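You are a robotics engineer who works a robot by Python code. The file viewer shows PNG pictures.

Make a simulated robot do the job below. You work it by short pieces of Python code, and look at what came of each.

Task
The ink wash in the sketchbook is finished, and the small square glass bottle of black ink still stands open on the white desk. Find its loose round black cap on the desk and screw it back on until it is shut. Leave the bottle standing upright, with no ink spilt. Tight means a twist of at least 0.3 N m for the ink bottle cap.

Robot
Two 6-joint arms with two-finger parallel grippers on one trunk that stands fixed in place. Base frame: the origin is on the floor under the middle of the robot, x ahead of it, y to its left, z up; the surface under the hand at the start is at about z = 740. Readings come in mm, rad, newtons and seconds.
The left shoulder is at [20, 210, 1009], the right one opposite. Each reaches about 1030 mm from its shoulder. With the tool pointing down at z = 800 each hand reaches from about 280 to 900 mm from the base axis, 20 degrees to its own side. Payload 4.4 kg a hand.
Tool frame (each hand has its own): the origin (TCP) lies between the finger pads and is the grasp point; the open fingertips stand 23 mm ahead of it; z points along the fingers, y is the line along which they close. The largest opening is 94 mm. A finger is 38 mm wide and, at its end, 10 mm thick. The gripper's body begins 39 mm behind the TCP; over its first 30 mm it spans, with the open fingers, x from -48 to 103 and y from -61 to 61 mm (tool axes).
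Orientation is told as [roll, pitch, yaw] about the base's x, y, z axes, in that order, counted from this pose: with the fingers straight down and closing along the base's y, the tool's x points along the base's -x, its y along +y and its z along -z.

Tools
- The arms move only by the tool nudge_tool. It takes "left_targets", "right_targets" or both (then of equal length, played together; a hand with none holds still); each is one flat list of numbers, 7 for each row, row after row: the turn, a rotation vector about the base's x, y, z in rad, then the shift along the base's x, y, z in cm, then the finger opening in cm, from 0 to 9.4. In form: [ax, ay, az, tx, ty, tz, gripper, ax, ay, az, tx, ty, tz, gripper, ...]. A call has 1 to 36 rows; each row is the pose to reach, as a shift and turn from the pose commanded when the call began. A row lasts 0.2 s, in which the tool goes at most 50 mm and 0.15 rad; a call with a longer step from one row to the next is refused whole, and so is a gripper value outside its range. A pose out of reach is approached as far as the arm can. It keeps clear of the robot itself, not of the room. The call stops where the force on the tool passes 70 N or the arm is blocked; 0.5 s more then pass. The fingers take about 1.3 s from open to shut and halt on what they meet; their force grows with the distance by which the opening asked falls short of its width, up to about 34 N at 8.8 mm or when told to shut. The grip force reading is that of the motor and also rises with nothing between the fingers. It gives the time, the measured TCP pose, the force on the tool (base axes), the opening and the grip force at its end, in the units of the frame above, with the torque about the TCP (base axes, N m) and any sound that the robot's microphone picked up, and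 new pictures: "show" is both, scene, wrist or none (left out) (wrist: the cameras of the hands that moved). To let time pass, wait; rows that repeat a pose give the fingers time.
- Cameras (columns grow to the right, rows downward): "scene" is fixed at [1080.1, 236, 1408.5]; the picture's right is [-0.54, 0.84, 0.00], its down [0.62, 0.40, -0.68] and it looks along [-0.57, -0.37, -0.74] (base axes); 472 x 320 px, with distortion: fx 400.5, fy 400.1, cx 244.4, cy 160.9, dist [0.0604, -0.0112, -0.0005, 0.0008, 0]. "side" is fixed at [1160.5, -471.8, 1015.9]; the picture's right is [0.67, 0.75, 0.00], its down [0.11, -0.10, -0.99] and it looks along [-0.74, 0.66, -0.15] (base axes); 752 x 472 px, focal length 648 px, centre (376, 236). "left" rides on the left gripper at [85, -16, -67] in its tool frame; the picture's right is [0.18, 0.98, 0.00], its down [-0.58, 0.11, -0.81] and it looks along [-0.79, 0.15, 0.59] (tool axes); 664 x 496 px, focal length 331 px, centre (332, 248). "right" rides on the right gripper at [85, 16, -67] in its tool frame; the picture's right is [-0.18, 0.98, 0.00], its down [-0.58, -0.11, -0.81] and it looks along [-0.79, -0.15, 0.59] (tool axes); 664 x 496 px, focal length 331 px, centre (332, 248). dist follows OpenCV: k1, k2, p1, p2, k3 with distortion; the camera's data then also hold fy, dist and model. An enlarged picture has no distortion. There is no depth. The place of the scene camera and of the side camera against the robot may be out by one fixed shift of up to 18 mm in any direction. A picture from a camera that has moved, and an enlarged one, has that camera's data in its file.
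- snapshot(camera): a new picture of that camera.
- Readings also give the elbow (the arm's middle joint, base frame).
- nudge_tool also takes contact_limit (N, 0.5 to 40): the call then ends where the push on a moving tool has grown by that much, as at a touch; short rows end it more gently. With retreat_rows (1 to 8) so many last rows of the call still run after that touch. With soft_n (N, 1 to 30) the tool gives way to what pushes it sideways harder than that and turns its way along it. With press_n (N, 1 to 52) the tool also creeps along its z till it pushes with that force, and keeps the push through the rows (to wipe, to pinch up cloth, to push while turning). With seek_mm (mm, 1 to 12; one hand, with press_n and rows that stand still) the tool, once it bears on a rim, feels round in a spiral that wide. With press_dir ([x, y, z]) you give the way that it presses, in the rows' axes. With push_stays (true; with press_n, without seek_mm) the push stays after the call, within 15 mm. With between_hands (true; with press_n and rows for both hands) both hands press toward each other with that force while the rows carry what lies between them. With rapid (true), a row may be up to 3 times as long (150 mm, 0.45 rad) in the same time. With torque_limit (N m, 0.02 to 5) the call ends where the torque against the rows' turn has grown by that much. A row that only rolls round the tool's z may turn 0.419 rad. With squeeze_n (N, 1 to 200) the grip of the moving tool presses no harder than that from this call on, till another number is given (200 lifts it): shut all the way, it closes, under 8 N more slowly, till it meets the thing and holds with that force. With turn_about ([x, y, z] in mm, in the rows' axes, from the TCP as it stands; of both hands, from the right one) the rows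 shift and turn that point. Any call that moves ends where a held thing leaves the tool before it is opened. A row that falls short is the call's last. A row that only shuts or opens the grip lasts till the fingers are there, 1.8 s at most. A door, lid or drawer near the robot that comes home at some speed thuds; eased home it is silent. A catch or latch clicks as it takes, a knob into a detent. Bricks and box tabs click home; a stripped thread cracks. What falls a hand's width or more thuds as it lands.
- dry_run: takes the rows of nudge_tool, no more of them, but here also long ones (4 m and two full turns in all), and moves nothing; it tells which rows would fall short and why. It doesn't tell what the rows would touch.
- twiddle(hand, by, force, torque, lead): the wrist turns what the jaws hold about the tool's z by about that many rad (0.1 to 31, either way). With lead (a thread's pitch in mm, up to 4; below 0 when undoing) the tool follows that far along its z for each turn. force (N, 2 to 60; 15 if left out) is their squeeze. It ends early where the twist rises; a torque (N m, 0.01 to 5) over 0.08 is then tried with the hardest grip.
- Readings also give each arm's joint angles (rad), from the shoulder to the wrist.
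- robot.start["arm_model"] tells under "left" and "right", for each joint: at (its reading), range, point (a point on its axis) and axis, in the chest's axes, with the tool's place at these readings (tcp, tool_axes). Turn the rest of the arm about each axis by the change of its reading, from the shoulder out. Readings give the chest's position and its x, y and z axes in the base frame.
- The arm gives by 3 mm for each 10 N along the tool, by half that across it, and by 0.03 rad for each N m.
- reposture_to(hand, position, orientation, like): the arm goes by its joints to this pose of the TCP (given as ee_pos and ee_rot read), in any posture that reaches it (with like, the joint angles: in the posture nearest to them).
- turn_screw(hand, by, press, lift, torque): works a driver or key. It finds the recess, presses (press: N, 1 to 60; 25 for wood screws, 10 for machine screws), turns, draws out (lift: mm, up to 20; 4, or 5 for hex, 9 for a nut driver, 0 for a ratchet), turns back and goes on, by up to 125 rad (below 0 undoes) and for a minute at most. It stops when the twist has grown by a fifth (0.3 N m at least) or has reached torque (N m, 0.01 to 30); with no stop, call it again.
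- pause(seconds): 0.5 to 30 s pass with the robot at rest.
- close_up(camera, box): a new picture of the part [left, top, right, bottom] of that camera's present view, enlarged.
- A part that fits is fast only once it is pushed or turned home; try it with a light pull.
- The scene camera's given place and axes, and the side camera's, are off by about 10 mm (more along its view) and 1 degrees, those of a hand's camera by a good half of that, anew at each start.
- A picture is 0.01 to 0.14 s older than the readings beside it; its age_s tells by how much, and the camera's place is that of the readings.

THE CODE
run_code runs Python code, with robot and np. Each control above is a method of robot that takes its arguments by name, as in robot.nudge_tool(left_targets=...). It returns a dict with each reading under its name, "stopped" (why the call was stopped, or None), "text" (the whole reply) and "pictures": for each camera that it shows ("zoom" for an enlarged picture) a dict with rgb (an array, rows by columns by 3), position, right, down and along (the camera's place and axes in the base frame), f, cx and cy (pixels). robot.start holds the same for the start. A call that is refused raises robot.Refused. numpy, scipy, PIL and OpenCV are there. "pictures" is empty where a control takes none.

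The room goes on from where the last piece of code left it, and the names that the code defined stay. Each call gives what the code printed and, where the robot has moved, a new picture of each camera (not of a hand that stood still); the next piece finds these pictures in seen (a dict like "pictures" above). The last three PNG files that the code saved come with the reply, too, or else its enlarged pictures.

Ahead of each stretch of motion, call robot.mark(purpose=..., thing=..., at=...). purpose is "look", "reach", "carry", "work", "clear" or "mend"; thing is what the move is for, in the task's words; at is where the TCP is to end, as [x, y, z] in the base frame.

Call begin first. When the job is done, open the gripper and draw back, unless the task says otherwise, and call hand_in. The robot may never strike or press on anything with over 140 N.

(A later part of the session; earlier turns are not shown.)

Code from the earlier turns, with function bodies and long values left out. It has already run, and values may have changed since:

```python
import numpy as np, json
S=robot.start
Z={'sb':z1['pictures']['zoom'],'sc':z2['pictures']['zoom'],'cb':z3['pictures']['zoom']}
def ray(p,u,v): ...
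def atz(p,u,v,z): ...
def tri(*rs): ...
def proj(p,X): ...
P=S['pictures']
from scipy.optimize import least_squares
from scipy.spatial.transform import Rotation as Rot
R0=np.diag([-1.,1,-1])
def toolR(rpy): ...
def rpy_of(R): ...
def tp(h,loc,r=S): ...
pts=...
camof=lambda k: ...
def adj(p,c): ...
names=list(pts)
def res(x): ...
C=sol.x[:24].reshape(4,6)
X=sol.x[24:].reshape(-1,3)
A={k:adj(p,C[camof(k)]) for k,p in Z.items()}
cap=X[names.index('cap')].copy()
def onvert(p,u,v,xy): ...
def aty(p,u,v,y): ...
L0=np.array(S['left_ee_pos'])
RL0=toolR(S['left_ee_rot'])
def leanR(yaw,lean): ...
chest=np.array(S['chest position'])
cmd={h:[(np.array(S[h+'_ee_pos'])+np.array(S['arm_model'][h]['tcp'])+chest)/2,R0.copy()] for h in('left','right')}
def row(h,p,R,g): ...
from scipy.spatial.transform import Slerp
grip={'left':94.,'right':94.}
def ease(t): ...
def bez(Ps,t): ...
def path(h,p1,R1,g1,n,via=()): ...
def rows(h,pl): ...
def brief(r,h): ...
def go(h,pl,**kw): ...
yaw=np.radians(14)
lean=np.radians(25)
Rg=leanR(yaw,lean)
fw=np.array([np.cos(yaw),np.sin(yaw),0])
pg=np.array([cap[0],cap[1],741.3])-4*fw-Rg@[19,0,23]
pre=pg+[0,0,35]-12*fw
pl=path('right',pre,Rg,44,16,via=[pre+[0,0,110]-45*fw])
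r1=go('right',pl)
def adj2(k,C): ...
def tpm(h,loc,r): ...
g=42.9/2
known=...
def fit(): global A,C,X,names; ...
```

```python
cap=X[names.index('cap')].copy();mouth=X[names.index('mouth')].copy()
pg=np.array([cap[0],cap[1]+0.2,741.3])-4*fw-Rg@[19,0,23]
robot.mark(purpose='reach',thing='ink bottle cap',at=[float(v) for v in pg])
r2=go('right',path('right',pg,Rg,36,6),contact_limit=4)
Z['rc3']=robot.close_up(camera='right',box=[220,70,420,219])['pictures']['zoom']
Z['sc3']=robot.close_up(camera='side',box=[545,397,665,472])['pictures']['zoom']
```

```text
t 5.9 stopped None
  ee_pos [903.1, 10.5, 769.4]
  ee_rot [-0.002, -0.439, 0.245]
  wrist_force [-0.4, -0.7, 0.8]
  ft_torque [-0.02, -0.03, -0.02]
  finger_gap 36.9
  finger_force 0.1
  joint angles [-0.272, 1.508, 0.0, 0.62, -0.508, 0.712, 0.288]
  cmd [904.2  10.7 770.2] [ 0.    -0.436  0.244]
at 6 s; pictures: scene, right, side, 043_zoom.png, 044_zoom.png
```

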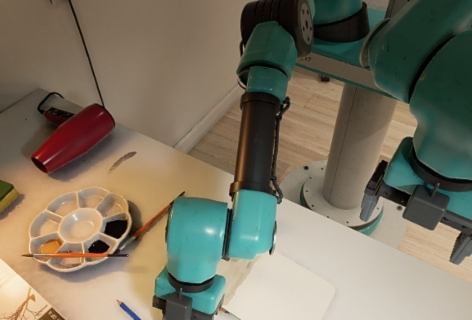

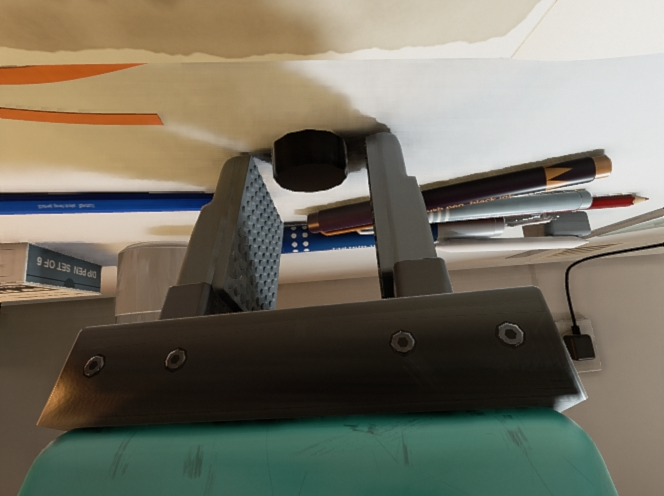

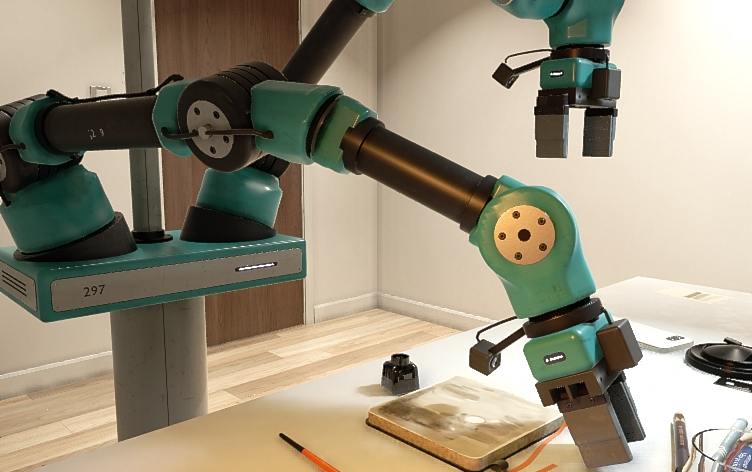

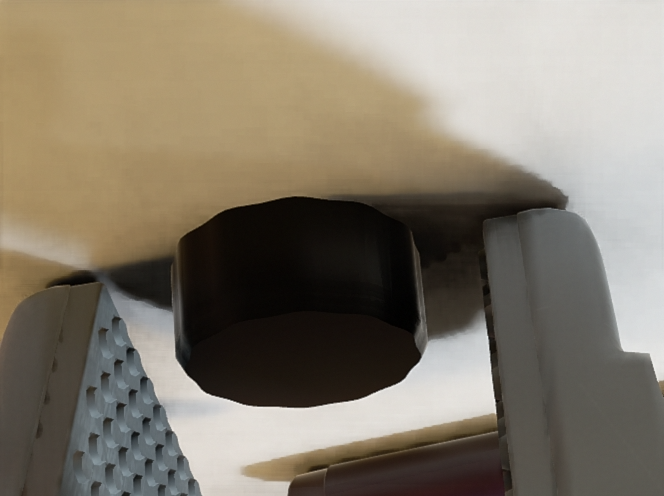

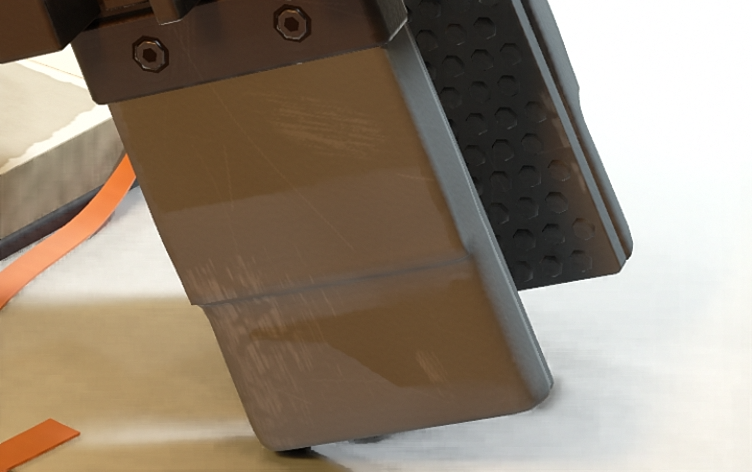

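```python
r3=go('right',[(cmd['right'][0],cmd['right'][1],0.)],squeeze_n=15)
Z['rc4']=robot.close_up(camera='right',box=[220,70,420,219])['pictures']['zoom']
```

```text
t 6.9 stopped None
  ee_pos [903.1, 10.5, 769.3]
  ee_rot [-0.002, -0.439, 0.245]
  wrist_force [0.0, 0.9, -0.3]
  ft_torque [0.0, 0.01, -0.04]
  finger_gap 25.3
  finger_force 12.6
  joint angles [-0.272, 1.508, 0.0, 0.621, -0.508, 0.71, 0.29]
  cmd [904.2  10.7 770.2] [ 0.    -0.436  0.244]
at 7 s; pictures: scene, right, side, 047_zoom.png
```

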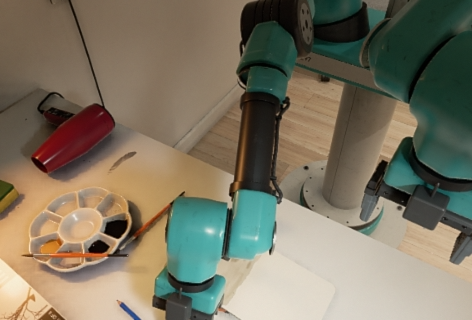

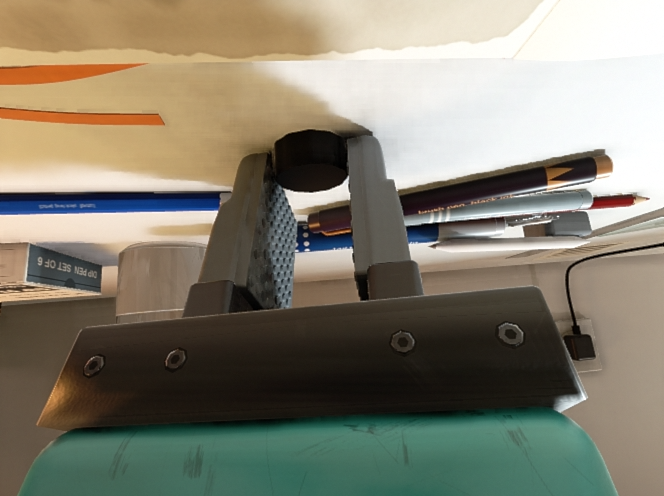

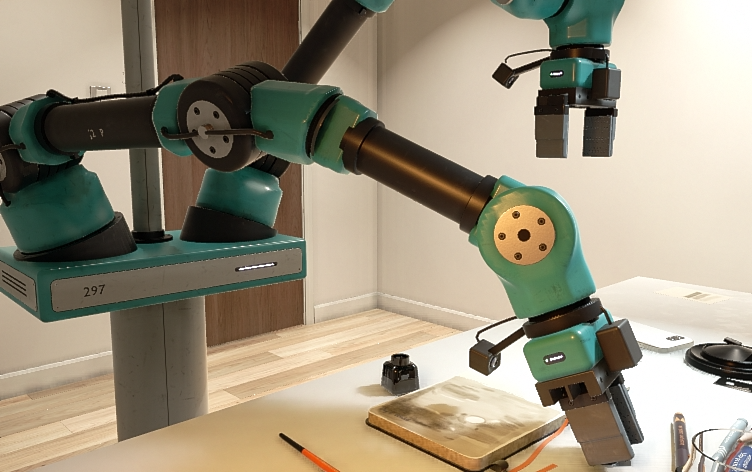

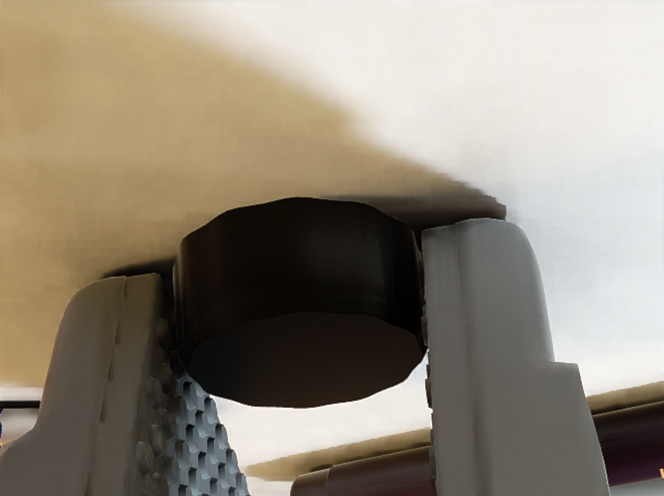

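```python
pm=np.array([903.5,10.5,769.6])
cap_t=Rg.T@(np.array([cap[0],cap[1],739.8])-pm);cap_t[1]=0;print('cap rim centre in tool',cap_t)
Rp=leanR(np.radians(60),lean)
hov=np.array([mouth[0],mouth[1],788.])-Rp@cap_t
p0=cmd['right'][0]
pl=path('right',hov,Rp,0,16,via=[p0+[-3,0,75],p0+[-40,-3,85],hov+[15,0,40]])
for p,R,g_ in pl: print((p+R@cap_t).round(0),(p+R@[103,16,-58]).round(0))
print(robot.dry_run(right_targets=rows('right',pl))['text'])
robot.mark(purpose='carry',thing='ink bottle cap',at=[float(v) for v in hov-[0,0,15]])
r4=go('right',pl)
Z['rb5']=robot.close_up(camera='right',box=[170,0,450,209])['pictures']['zoom']
Z['sb5']=robot.close_up(camera='side',box=[335,315,465,397])['pictures']['zoom']
Z['cb5']=robot.close_up(camera='scene',box=[215,183,295,237])['pictures']['zoom']
```

```text
cap rim centre in tool [15.181  0.    25.801]
[901.  10. 744.] [786.  -3. 783.]
[900.  10. 753.] [786.  -6. 791.]
[898.  10. 765.] [784. -11. 804.]
[893.   9. 779.] [780. -18. 817.]
[884.   8. 792.] [772. -25. 830.]
[868.   7. 803.] [759. -34. 841.]
[845.   5. 811.] [740. -44. 850.]
[817.   2. 816.] [715. -54. 855.]
[784.  -1. 818.] [687. -65. 857.]
[751.  -4. 817.] [659. -75. 855.]
[721.  -6. 813.] [634. -83. 852.]
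[698.  -8. 807.] [615. -90. 846.]
[682. -10. 801.] [604. -96. 840.]
[673. -10. 794.] [599. -99. 833.]
[670. -10. 790.] [ 598. -101.  829.]
[669. -10. 788.] [ 598. -102.  827.]
every row is in reach
t 10.5 stopped None
  ee_pos [672.0, -8.3, 816.0]
  ee_rot [0.0, -0.429, 1.043]
  wrist_force [-0.7, -0.5, -0.2]
  ft_torque [-0.01, -0.02, -0.02]
  finger_gap 25.3
  finger_force 13.1
  joint angles [-0.302, 0.97, 0.0, 1.703, -0.14, 0.26, -0.649]
  cmd [670.4  -7.9 817.8] [-0.    -0.436  1.047]
at 11 s; pictures: scene, right, side, 051_zoom.png, 052_zoom.png, 053_zoom.png
```

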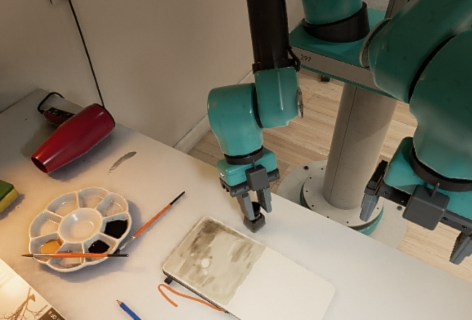

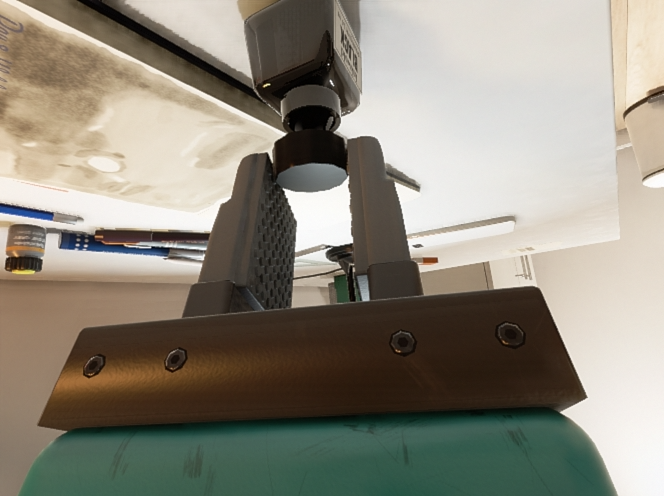

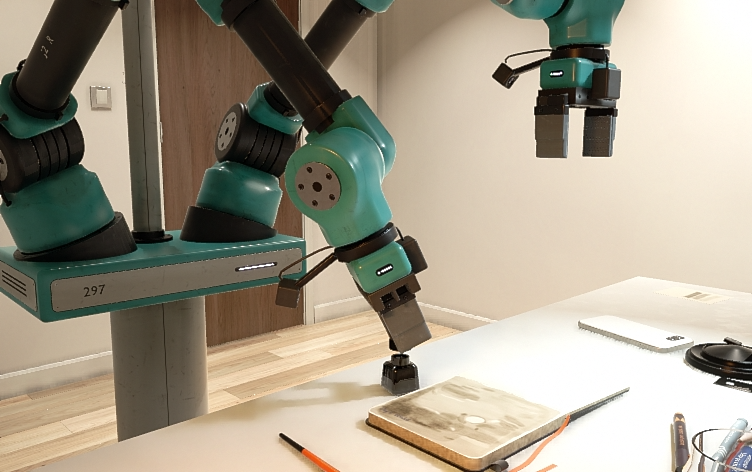

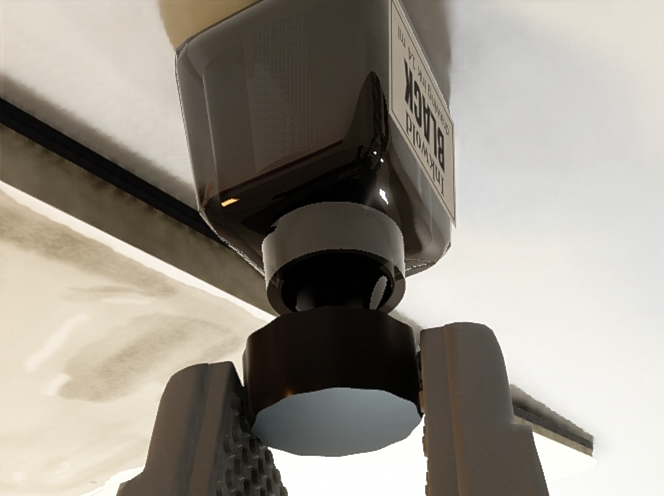

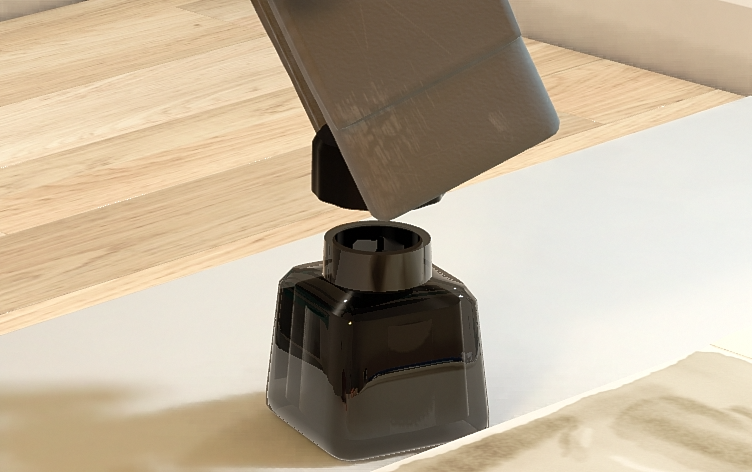

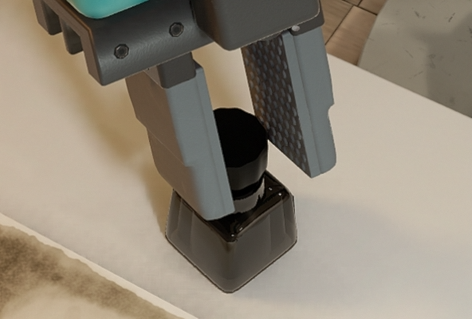

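```python
A={k:adj2(k,C) for k in Z}
m,e=tri(ray(A['rb5'],335.5,284),ray(A['sb5'],378,237));print('mouth',m,e)
c,e=tri(ray(A['rb5'],337,420),ray(A['sb5'],376.5,136));print('captop',c,e)
print('diff',c-m)
print('rim in side',onvert(A['sb5'],376,190,c[:2]))
print('scene',proj(A['cb5'],c),proj(A['cb5'],m))
Z['sb6']=robot.close_up(camera='side',box=[375,335,425,370])['pictures']['zoom']
```

```text
mouth [668.93  -10.39  775.744] [np.float64(0.24407609091688628), np.float64(0.24407609091676175)]
captop [669.783 -11.541 796.508] [np.float64(0.06337536868871857), np.float64(0.06337536868859332)]
diff [ 0.853 -1.151 20.765]
rim in side [669.74  -11.587 785.776]
scene [228.778 134.816] [232.743 173.322]
at 11 s; pictures: 055_zoom.png
```

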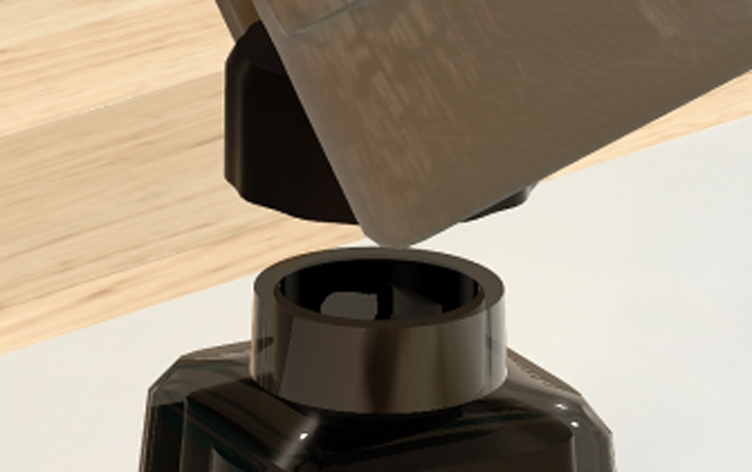

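```python
p0,Rc=cmd['right'];p0=p0.copy()
off=np.array([-0.75,1.1,0])
dz=[1.5,4,7,9,10.5,11.7,12.7,13.6,14.4,15.2,16,16.8]
pl=[(p0+off*min(1,(i+1)/2)-[0,0,d],Rc,0.) for i,d in enumerate(dz)]
robot.mark(purpose='carry',thing='ink bottle cap',at=[float(v) for v in pl[-3][0]])
r5=go('right',pl,contact_limit=2.5);print(r5['text'])
Z['rb7']=robot.close_up(camera='right',box=[170,20,450,229])['pictures']['zoom']
Z['sb7']=robot.close_up(camera='side',box=[360,335,440,405])['pictures']['zoom']
```

```text
t 13.5 stopped stopped in row 12 (right hand): the force on the tool changed by as much as was asked; the commanded pose now lies on the row's line, as far along as the tool got
  ee_pos [670.4, -7.2, 804.0]
  ee_rot [-0.002, -0.429, 1.043]
  wrist_force [-0.5, -0.1, -0.2]
  ft_torque [0.01, -0.02, 0.02]
  finger_gap 25.3
  finger_force 12.6
  joint angles [-0.297, 0.991, 0.0, 1.705, -0.15, 0.237, -0.644]
  cmd [669.7  -6.8 801. ] [-0.    -0.436  1.047]
time_s: 13.5
left_ee_pos: [721.0, 241.1, 1012.7]
left_ee_rot: [-0.003, -0.003, 0.0]
left_wrist_force: [0.0, 0.4, 1.1]
left_ft_torque: [0.0, -0.01, 0.04]
left_finger_gap: 93.9
left_finger_force: 0.2
left_joint angles: [-0.14, 0.744, 0.0, 1.374, -0.387, 1.107, 0.33]
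left_elbow: [363.6, 272.0, 1321.6]
right_ee_pos: [670.4, -7.2, 804.0]
right_ee_rot: [-0.002, -0.429, 1.043]
right_wrist_force: [-0.5, -0.1, -0.2]
right_ft_torque: [0.01, -0.02, 0.02]
right_finger_gap: 25.3
right_finger_force: 12.6
right_joint angles: [-0.297, 0.991, 0.0, 1.705, -0.15, 0.237, -0.644]
right_elbow: [415.9, -172.6, 1260.9]
right joints allow a turn about the tool's z of: [3.665, -2.269]
chest position: [0.0, 0.5, 1008.6]
chest axes: [[1.0, 0.0, 0.0], [0.0, 1.0, 0.0], [0.0, 0.0, 1.0]]
stopped in row 12 (right hand): the force on the tool changed by as much as was asked; the commanded pose now lies on the row's line, as far along as the tool got
at 14 s; pictures: scene, right, side, 057_zoom.png, 058_zoom.png
```

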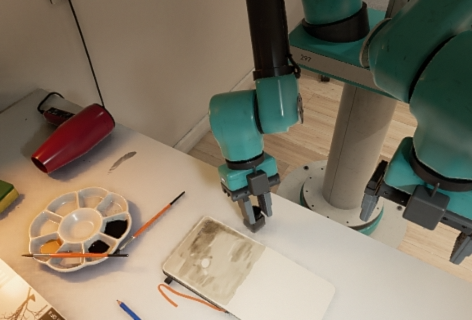

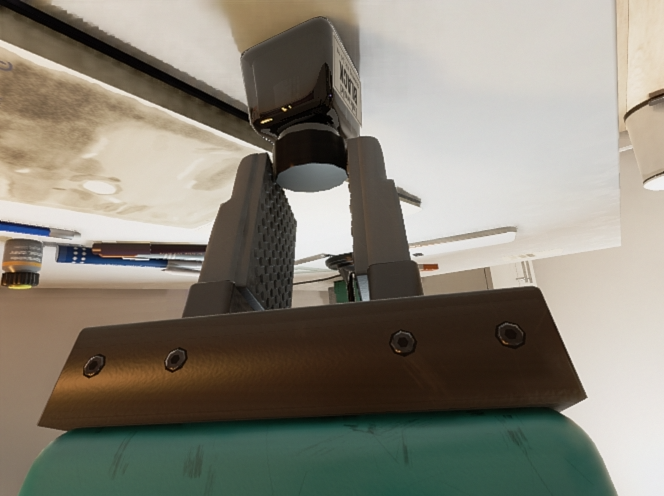

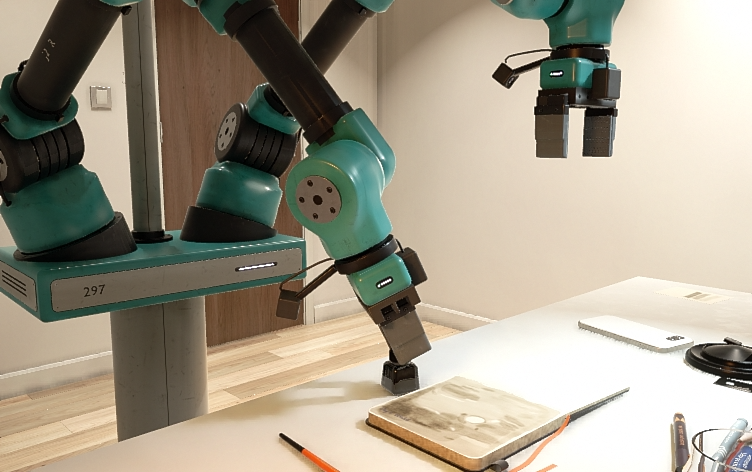

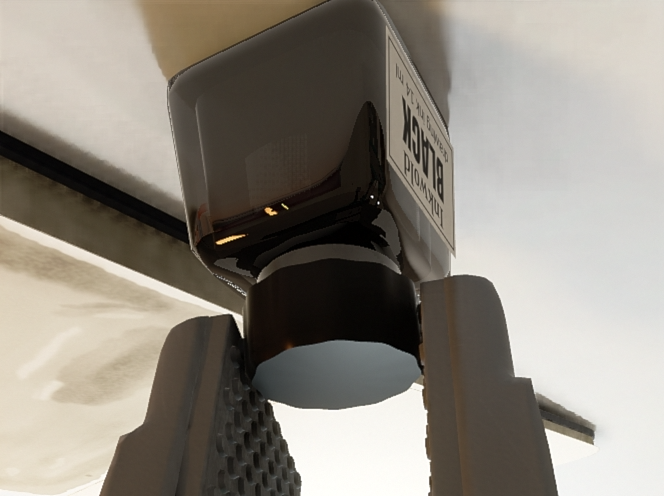

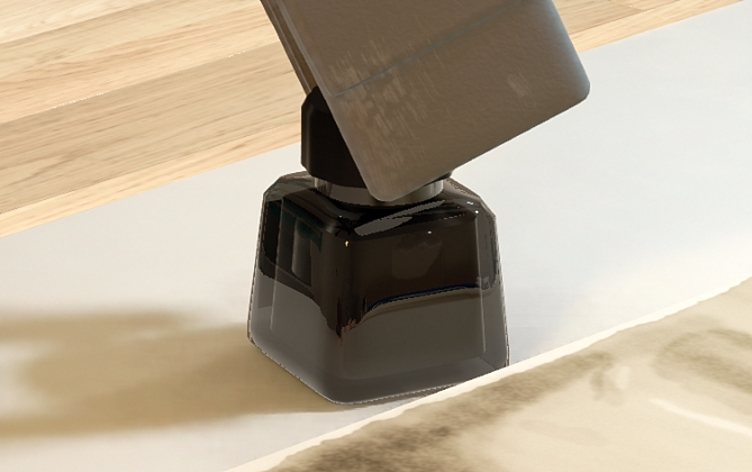

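```python
cmd['right'][0]=np.array(r5['right_ee_pos'],float)
ta=np.array([-1.7,-2.85,-29.8])
w=np.array([.4,.8]+[1]*9+[.8,.4]);ang=-np.cumsum(w)/w.sum()*np.pi/2
rw=[float(v) for a in ang for v in (0,0,a,0,0,0,0)]
print(robot.dry_run(right_targets=rw)['text'])
robot.mark(purpose='work',thing='ink bottle cap',at=[671.5,-11.8,803.0])
r6=robot.nudge_tool(right_targets=rw,turn_about=[float(v) for v in ta],press_n=4,press_dir=[0,0,-1],torque_limit=0.12)
cmd['right']=[np.array(r6['right_ee_pos'],float),leanR(np.radians(-30),lean)]
print(r6['text'][r6['text'].find('right_ee_pos'):])
Z['rb8']=robot.close_up(camera='right',box=[170,20,450,229])['pictures']['zoom']
Z['sb8']=robot.close_up(camera='side',box=[360,335,440,405])['pictures']['zoom']
```

```text
right hand would fall short: row 3, 4 (row 3: the arm can't take that pose from this posture; short by 1.0 mm and 0.157 rad; another posture of the arm reaches the last pose)
right_ee_pos: [670.4, -7.0, 803.8]
right_ee_rot: [0.004, -0.435, 0.907]
right_wrist_force: [0.0, -1.3, 5.0]
right_ft_torque: [-0.11, 0.02, 0.0]
right_finger_gap: 25.5
right_finger_force: 12.8
right_joint angles: [-0.288, 0.976, 0.0, 1.819, -0.625, 0.119, -0.054]
right_elbow: [413.1, -178.1, 1262.7]
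right hand out of reach, approached as far as the arm can: row 2 (row 2: the arm can't take that pose from this posture; short by 0.0 mm and 0.035 rad)
right joints allow a turn about the tool's z of: [3.142, -3.665]
chest position: [-0.1, 0.5, 1008.6]
chest axes: [[1.0, -0.0001, 0.0001], [0.0001, 1.0, 0.0], [-0.0001, 0.0, 1.0]]
at 15 s; pictures: scene, right, side, 062_zoom.png, 063_zoom.png
```

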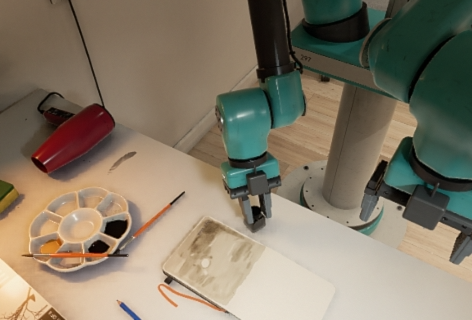

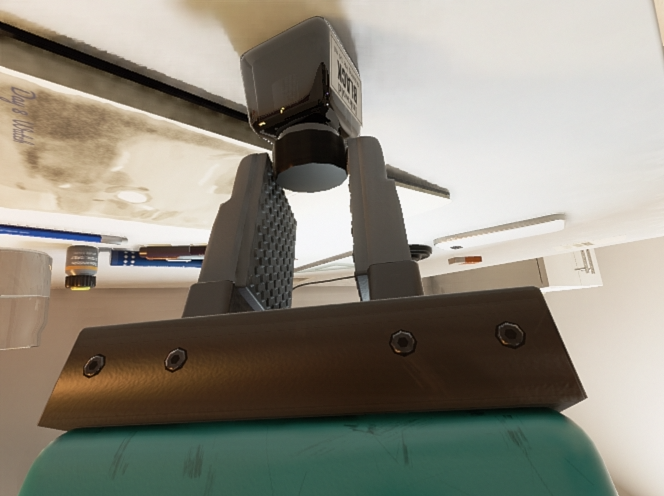

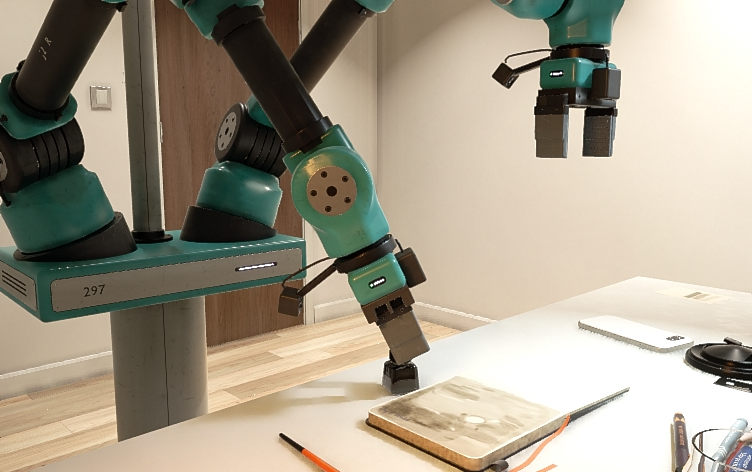

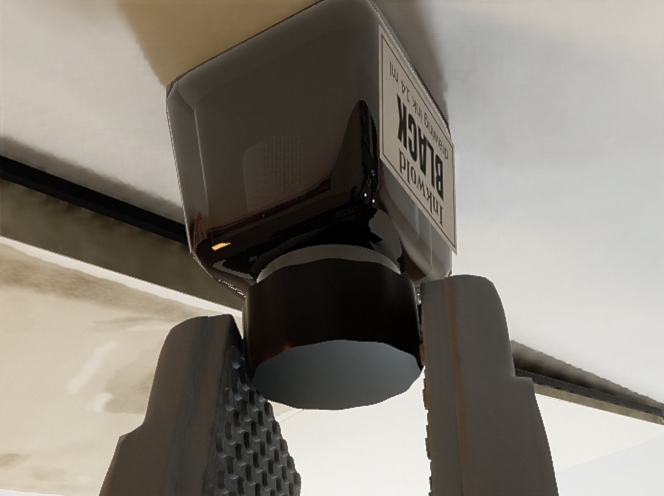

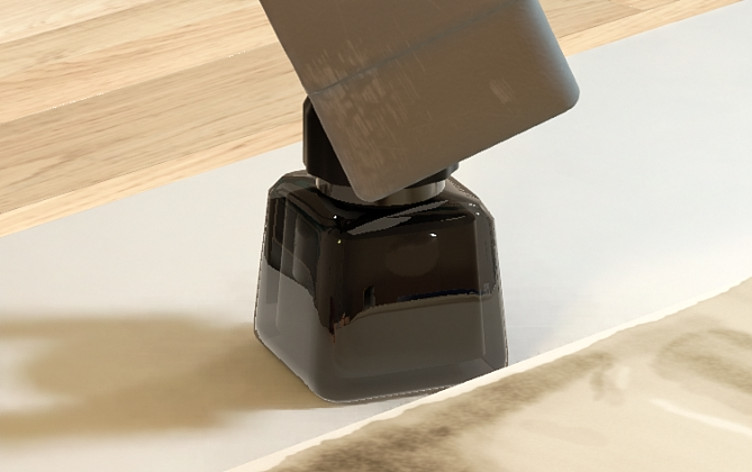

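```python
A={k:adj2(k,C) for k in Z}
c,e=tri(ray(A['rb8'],336.5,374),ray(A['sb8'],380,100));print('captop',c,e)
def fk(h,q):
    M=S['arm_model'][h];R=np.eye(3);t=np.zeros(3);js=[]
    for a,p,q0,qi in zip(M['axis'],M['point'],M['at'],q):
        a=np.array(a);p=np.array(p);js.append(R@p+t+chest)
        if not a.any():continue
        Ri=Rot.from_rotvec(a/np.linalg.norm(a)*(qi-q0)).as_matrix()
        t=t+R@(p-Ri@p);R=R@Ri
    return R@np.array(M['tcp'])+t+chest,R@Rot.from_matrix(np.array(M['tool_axes']).T).as_matrix(),js
def ik(h,p,R,q0):
    def f(x):
        pp,RR,_=fk(h,np.insert(x,2,0));return np.r_[(pp-p)/200,Rot.from_matrix(RR@R.T).as_rotvec()]
    s=least_squares(f,np.delete(np.array(q0,float),2),method='lm');return np.insert(s.x,2,0),s.cost
y0=0.912
cmd['right']=[np.array(r6['right_ee_pos'],float)-[0,0,1.2],leanR(y0,lean)]
ax=np.array([668.6,-9.6,0])
def pose(yw,ln,xoff,zlow):
    R=leanR(yw,ln);p=ax-R@[xoff,0,23];p[2]=zlow-(R@[19,0,23])[2];return p,R
pl=[(cmd['right'][0]+[0,0,1.2],cmd['right'][1],37.)]
for ln,dy in[(0.37,0.01),(0.25,0.05),(0.13,0.12),(0.04,0.23),(0,0.365)]:
    pl.append((*pose(y0+dy,ln,14.3*ln/lean,775.6),37.))
w=np.array([.6,.9,1,1,1,1,.8,.35]);ang=0.365+np.cumsum(w)/w.sum()*2.4
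for a in ang: pl.append((*pose(y0+a,0,0,775.4),35.))
q=r6['right_joint angles']
for p,R,g_ in pl:
    q,cst=ik('right',p,R,q);print(p.round(1),q.round(2),round(cst,8))
print(robot.dry_run(right_targets=rows('right',pl))['text'])
```

```text
captop [669.576 -10.238 783.813] [np.float64(0.47773734966846837), np.float64(0.47773734966830017)]
[670.4  -7.  803.8] [-0.29  0.97  0.    1.82 -0.64  0.12 -0.04] 0.0
[670.4  -7.2 803.9] [-0.3   0.98  0.    1.78 -0.55  0.22 -0.13] 0.0
[669.9  -7.8 802.6] [-0.32  1.    0.    1.71 -0.5   0.38 -0.2 ] 0.0
[669.2  -8.5 800.9] [-0.34  1.03  0.    1.65 -0.5   0.53 -0.26] 0.0
[668.8  -9.2 799.3] [-0.35  1.05  0.    1.61 -0.52  0.64 -0.35] 0.0
[668.6  -9.6 798.6] [-0.36  1.06  0.    1.59 -0.53  0.68 -0.47] 0.0
[668.6  -9.6 798.4] [-0.36  1.06  0.    1.59 -0.53  0.68 -0.69] 0.0
[668.6  -9.6 798.4] [-0.36  1.06  0.    1.59 -0.53  0.68 -1.01] 0.0
[668.6  -9.6 798.4] [-0.36  1.06  0.    1.59 -0.53  0.68 -1.37] 0.0
[668.6  -9.6 798.4] [-0.36  1.06  0.    1.59 -0.53  0.68 -1.73] 0.0
[668.6  -9.6 798.4] [-0.36  1.06  0.    1.59 -0.53  0.68 -2.1 ] 0.0
[668.6  -9.6 798.4] [-0.36  1.06  0.    1.59 -0.53  0.68 -2.46] 0.0
[668.6  -9.6 798.4] [-0.36  1.06  0.    1.59 -0.53  0.68 -2.74] 0.0
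[668.6  -9.6 798.4] [-0.36  1.06  0.    1.59 -0.53  0.68 -2.87] 0.0
every row is in reach
at 15 s; pictures: scene, side
```

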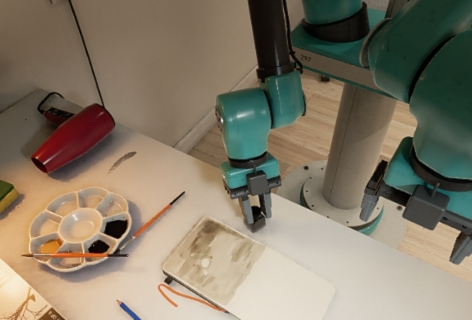

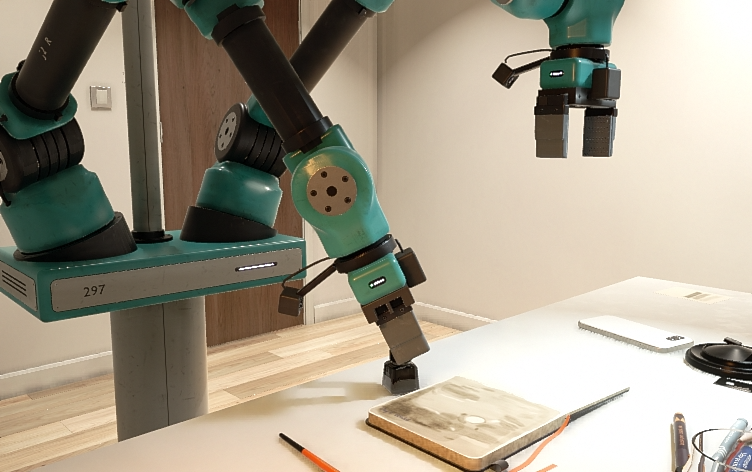

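```python
pl[0]=(cmd['right'][0].copy(),cmd['right'][1],37.)
robot.mark(purpose='reach',thing='ink bottle cap',at=[float(v) for v in pl[-1][0]])
r7=go('right',pl)
Z['rb9']=robot.close_up(camera='right',box=[170,60,450,269])['pictures']['zoom']
Z['sb9']=robot.close_up(camera='side',box=[335,315,465,397])['pictures']['zoom']
Z['cb9']=robot.close_up(camera='scene',box=[215,183,295,237])['pictures']['zoom']
```

```text
t 19.1 stopped None
  ee_pos [669.6, -9.7, 795.0]
  ee_rot [0.002, 0.0, -2.605]
  wrist_force [0.1, 0.6, 0.2]
  ft_torque [0.02, 0.0, 0.02]
  finger_gap 34.1
  finger_force 0.1
  joint angles [-0.356, 1.068, 0.0, 1.59, -0.538, 0.684, -2.868]
  cmd [668.6  -9.6 798.4] [ 0.     0.    -2.606]
at 19 s; pictures: scene, right, side, 068_zoom.png, 069_zoom.png, 070_zoom.png
```

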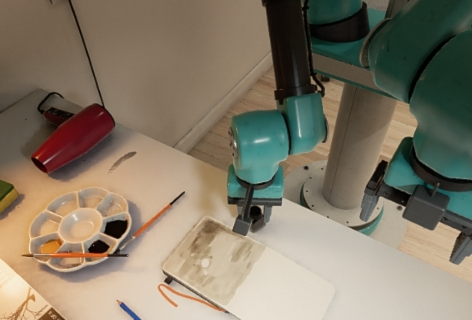

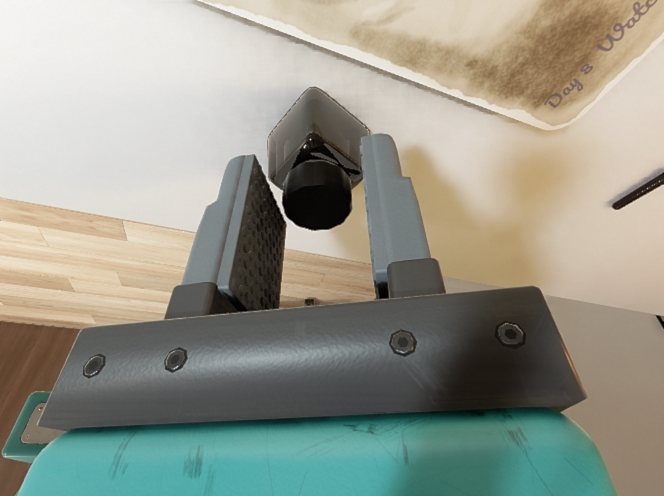

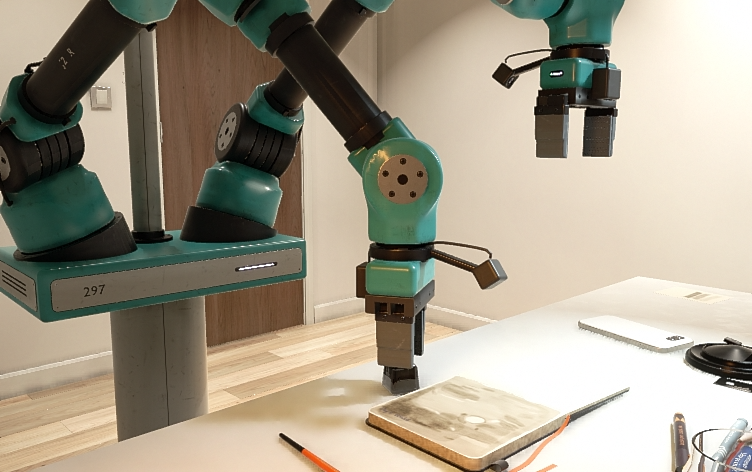

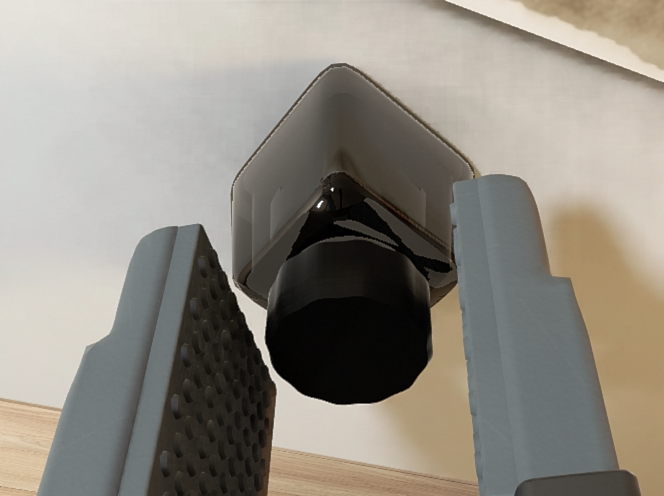

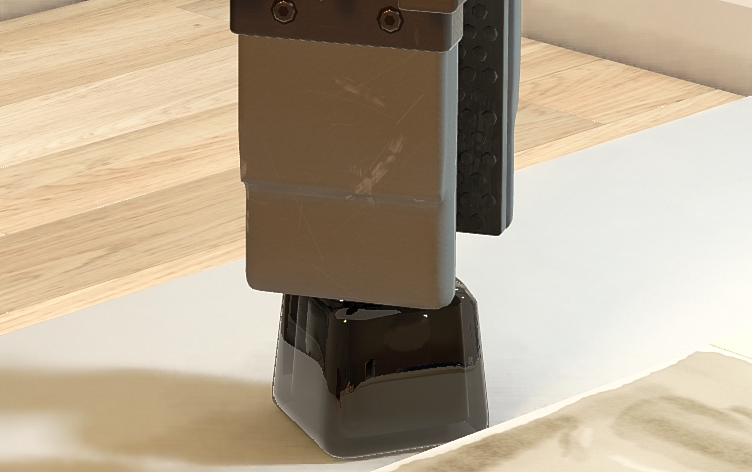

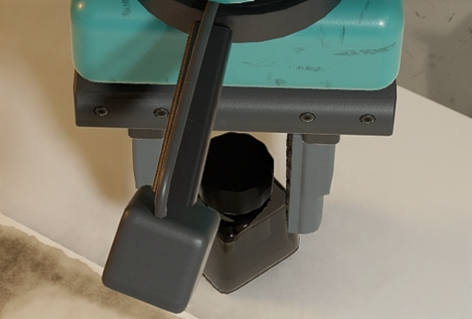

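```python
A={k:adj2(k,C) for k in Z}
g=34.1/2
for loc in([19,g+10,23],[-19,g+10,23],[19,-g,23]): print(proj(A['sb9'],tp('right',loc,r7)))
c,e=tri(ray(A['rb9'],349,350),ray(A['sb8'],380,100));print('captop',c,e, atz(A['rb9'],349,350,783.8),atz(A['cb9'],237,161,783.8))
print('in tool',toolR(r7['right_ee_rot']).T@(atz(A['rb9'],349,350,783.8)-r7['right_ee_pos']))
for loc in([19,g,23],[19,-g,23]): print(proj(A['rb9'],tp('right',loc,r7)))
B=[atz(A['rb9'],u,v,740.3) for u,v in[(229,190),(336,58),(478,168)]];print(B,(B[0]+B[2])/2)
for a,b in zip(B,B[1:]):print(np.degrees(np.arctan2(*(b-a)[1::-1]))%90-90)
```

```text
[442.561 315.301]
[244.851 293.272]
[500.085 239.017]
captop [666.394  -7.279 781.723] [np.float64(0.20621090121921368), np.float64(0.2062109012193324)] [668.763  -6.499 783.8  ] [669.067  -8.717 783.8  ]
in tool [ 0.917 -3.202 11.194]
[469.457 173.483]
[225.569 213.309]
[array([657.683,  13.434, 740.3  ]), array([687.576,   2.472, 740.3  ]), array([677.341, -27.411, 740.3  ])] [667.512  -6.988 740.3  ]
-20.13905473932273
-18.906785012734716
at 19 s; pictures: none, as the robot has not moved
```

```python
for k,r in(('r1',S),('rc2',r1),('rc4',r3),('rb5',r4),('rb7',r5),('rb8',r6),('rb9',r7)):
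    R=toolR(r['right_ee_rot']);p=Z[k]
    print(k,(R.T@(p['position']-r['right_ee_pos'])).round(1),R.T@p['right'],R.T@p['along'], (fk('right',r['right_joint angles'])[0]-r['right_ee_pos']).round(1))
def nrm(k,u,v):p=Z[k];return (u-p['cx'])/p['f'],(v-p['cy'])/p['f']
for k,a,b in(('rc2',(106,393),(440,337)),('rc3',(102,282),(483,221)),('rc4',(160,273),(421,230)),('rb5',(232,362),(420,330)),('rb9',(201,224),(454,182))):print(k,np.round(nrm(k,*a),4),np.round(nrm(k,*b),4))
```

```text
r1 [ 84.9  16.5 -66.4] [-0.183  0.983 -0.002] [-0.794 -0.147  0.59 ] [ 0.2  0.4 -0.5]
rc2 [ 85.6  17.3 -67.9] [-0.185  0.983 -0.   ] [-0.793 -0.149  0.591] [-0.5  0.9 -1. ]
rc4 [ 85.5  15.8 -67.4] [-0.184  0.983 -0.002] [-0.794 -0.148  0.59 ] [-0.1 -0.1 -0.5]
rb5 [ 84.9  16.8 -66.8] [-0.183  0.983 -0.001] [-0.794 -0.147  0.591] [-0.5  0.5 -0.1]
rb7 [ 85.3  16.2 -65.1] [-0.183  0.983 -0.003] [-0.794 -0.146  0.59 ] [ 0.   0.6 -1.6]
rb8 [ 84.4  15.7 -66.6] [-0.186  0.983 -0.   ] [-0.792 -0.149  0.591] [-0.5  0.9 -1.6]
rb9 [ 84.9  14.3 -68.4] [-0.186  0.983  0.   ] [-0.792 -0.15   0.592] [-0.4  1.3  0.7]
rc2 [-0.271 -0.277] [ 0.13  -0.344]
rc3 [-0.245 -0.281] [ 0.101 -0.337]
rc4 [-0.193 -0.289] [ 0.045 -0.329]
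rb5 [-0.194 -0.288] [ 0.045 -0.328]
rb9 [-0.233 -0.282] [ 0.089 -0.336]
at 19 s; pictures: none, as the robot has not moved
```

```python
Rn=Rot.from_matrix(np.array([[-0.184,0.983,-0.001],[-0.5807,-0.1095,-0.8067],[-0.7935,-0.148,0.5905]]).T).as_matrix()
Rcam=Rot.from_rotvec(R0.T@C[3,3:]).as_matrix()@Rn
obs=(('rc2',42.9,(106,393),(440,337)),('rc3',36.9,(102,282),(483,221)),('rc4',25.3,(160,273),(421,230)),('rb5',25.3,(232,362),(420,330)),('rb9',34.1,(201,224),(454,182)))
def f(x):
    r=[]
    for k,gp,a,b in obs:
        for s,uv in((-1,a),(1,b)):
            d=Rcam.T@(np.array([19,s*(gp/2+x[3]),23])-x[:3]);r+=list((d[:2]/d[2]-nrm(k,*uv))*110/0.2)
    d=Rcam.T@(np.array([19,47+x[3],23])-x[:3]);r+=list((d[:2]/d[2]-nrm('r1',143,305))*110/0.2)
    return r
s=least_squares(f,[85,16,-67,0]);print(s.x,s.cost);pcam=s.x[:3]
def hc(k,r=None):
    q=dict(Z[k]);R=toolR(r['right_ee_rot']) if r else np.eye(3);p=np.array(r['right_ee_pos']) if r else np.zeros(3)
    q['position']=p+R@pcam;q['right'],q['down'],q['along']=(R@Rcam).T;return q
print('cap in tool',atz(hc('rb9'),349,350,11.2),atz(hc('rb9'),349,350,12.2))
print('cap',atz(hc('rb9',r7),349,350,783.3), 'earlier',tri(ray(hc('rb8',r6),336.5,374),ray(A['sb8'],380,100)))
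ft=[atz(A['sb9'],*uv,772.8)-toolR(r7['right_ee_rot'])@loc for uv,loc in(((247,289),[-19,g+10,23]),((444,310),[19,g+10,23]),((500,236),[19,-g,23]))];print(ft)
```

```text
[ 84.563  18.845 -68.848   0.836] 4.364102033570043
cap in tool [ 1.786 -0.087 11.2  ] [ 0.751 -0.324 12.2  ]
cap [670.598  -8.895 783.3  ] earlier (array([668.746,  -9.355, 783.557]), [np.float64(0.63483245315568), np.float64(0.6348324531555825)])
[array([669.733,  -9.274, 795.746]), array([669.294,  -9.027, 795.746]), array([670.08 , -10.213, 795.834])]
at 19 s; pictures: none, as the robot has not moved
```

```python
robot.mark(purpose='reach',thing='ink bottle cap',at=[669.6,-9.7,797.0])
r8=robot.nudge_tool(right_targets=[0,0,0,0,0,0.2,3.1, 0,0,0,0,0,0.2,0],squeeze_n=200);grip['right']=0.
brief(r8,'right')
def rt(r,h='right'):
    print('t',r['time_s']);print(r['text'][r['text'].find(h+'_ee_pos'):])
if r8['stopped'] is None and 21<r8['right_finger_gap']<27:
    robot.mark(purpose='work',thing='ink bottle cap',at=[669.6,-9.7,794.5])
    rw=[float(v) for a in (0,0,-0.1,-0.3,-0.5) for v in (0,0,a,0,0,0,0)]
    r9=robot.nudge_tool(right_targets=rw,press_n=18,torque_limit=0.25);rt(r9)
Z['rb10']=robot.close_up(camera='right',box=[170,60,450,269])['pictures']['zoom']
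Z['sb10']=robot.close_up(camera='side',box=[335,315,465,397])['pictures']['zoom']
```

```text
t 19.8 stopped None
  ee_pos [669.4, -9.6, 797.5]
  ee_rot [0.002, 0.0, -2.605]
  wrist_force [0.3, 1.0, 0.0]
  ft_torque [0.02, 0.04, 0.0]
  finger_gap 25.3
  finger_force 34.2
  joint angles [-0.358, 1.065, 0.0, 1.59, -0.536, 0.686, -2.868]
  cmd [668.6  -9.6 798.4] [ 0.     0.    -2.606]
t 21.3
right_ee_pos: [669.8, -9.6, 796.8]
right_ee_rot: [-0.001, 0.007, -3.108]
right_wrist_force: [-1.3, 0.3, 15.9]
right_ft_torque: [0.02, 0.08, 0.07]
right_finger_gap: 25.3
right_finger_force: 33.9
right_joint angles: [-0.356, 1.065, 0.0, 1.593, -0.539, 0.677, -2.365]
right_elbow: [422.4, -133.0, 1240.1]
right joints allow a turn about the tool's z of: [5.236, -0.524]
chest position: [-0.2, 0.5, 1008.6]
chest axes: [[1.0, 0.0001, 0.0002], [-0.0001, 1.0, 0.0], [-0.0002, 0.0, 1.0]]
at 21 s; pictures: scene, right, side, 074_zoom.png, 075_zoom.png
```

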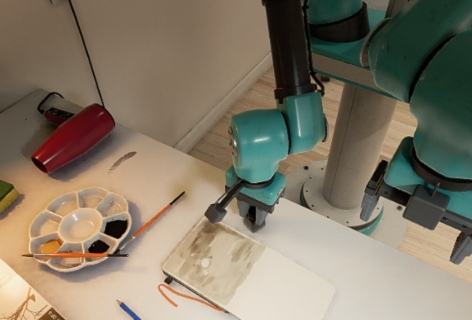

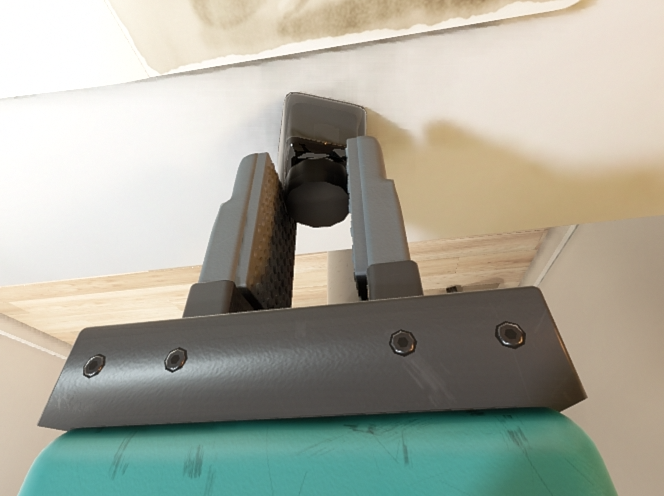

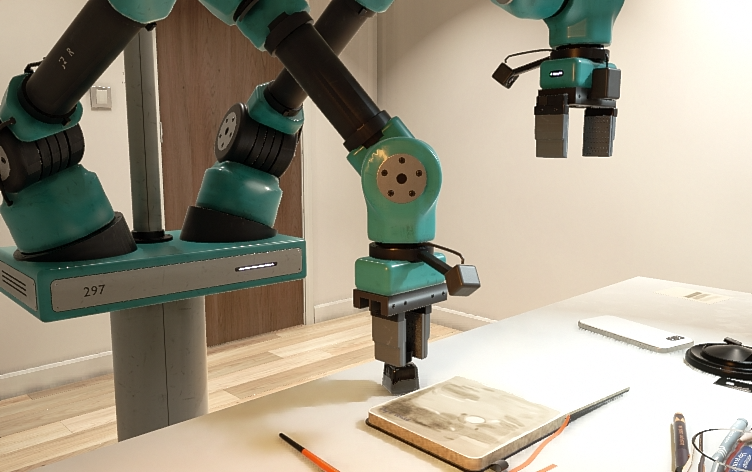

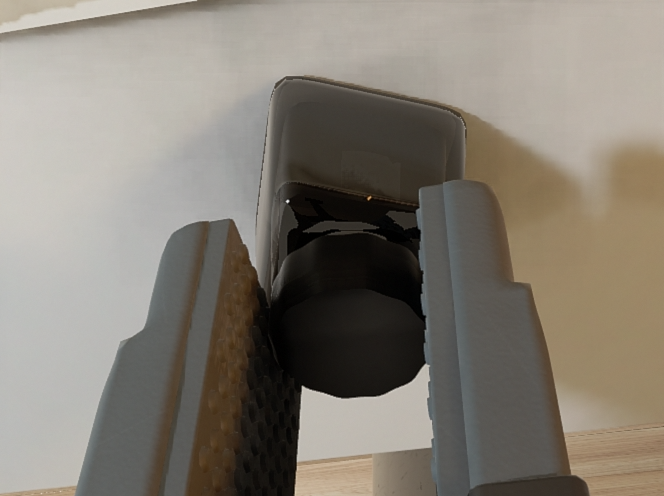

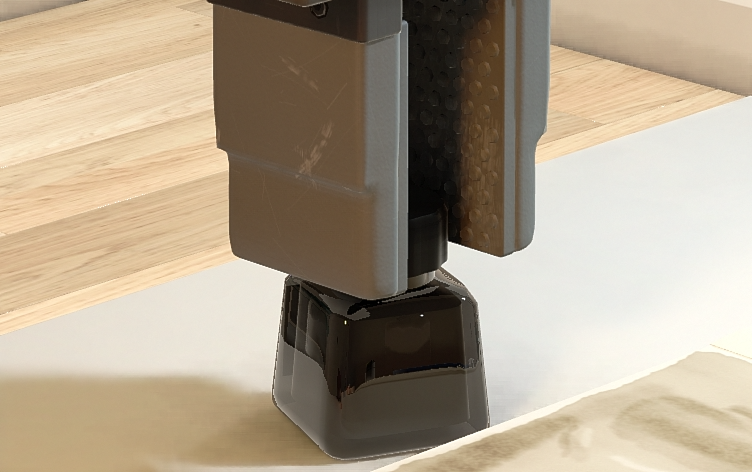

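```python
w=np.array([.5,.85]+[1]*11+[.8,.6,.4]);ang=-np.cumsum(w)/w.sum()*3.95
rw=[float(v) for a in ang for v in (0,0,a,0,0,0,0)]
d=robot.dry_run(right_targets=rw)['text'];print(d)
if d.startswith('every row'):
    robot.mark(purpose='work',thing='ink bottle cap',at=[669.6,-9.7,794.5])
    r10=robot.nudge_tool(right_targets=rw,press_n=24,torque_limit=0.08);rt(r10)
    Z['rb11']=robot.close_up(camera='right',box=[170,60,450,269])['pictures']['zoom']
    Z['sb11']=robot.close_up(camera='side',box=[335,315,465,397])['pictures']['zoom']
```

```text
every row is in reach
t 25.0
right_ee_pos: [669.6, -8.3, 794.4]
right_ee_rot: [0.0, -0.005, -0.772]
right_wrist_force: [-2.8, -0.8, 23.3]
right_ft_torque: [-0.02, 0.06, 0.03]
right_finger_gap: 25.3
right_finger_force: 33.5
right_joint angles: [-0.356, 1.072, 0.0, 1.588, -0.541, 0.684, 1.585]
right_elbow: [421.1, -132.4, 1233.2]
right joints allow a turn about the tool's z of: [1.396, -4.538]
chest position: [-0.3, 0.5, 1008.6]
chest axes: [[1.0, 0.0, 0.0003], [0.0, 1.0, 0.0], [-0.0003, 0.0, 1.0]]
at 25 s; pictures: scene, right, side, 079_zoom.png, 080_zoom.png
```

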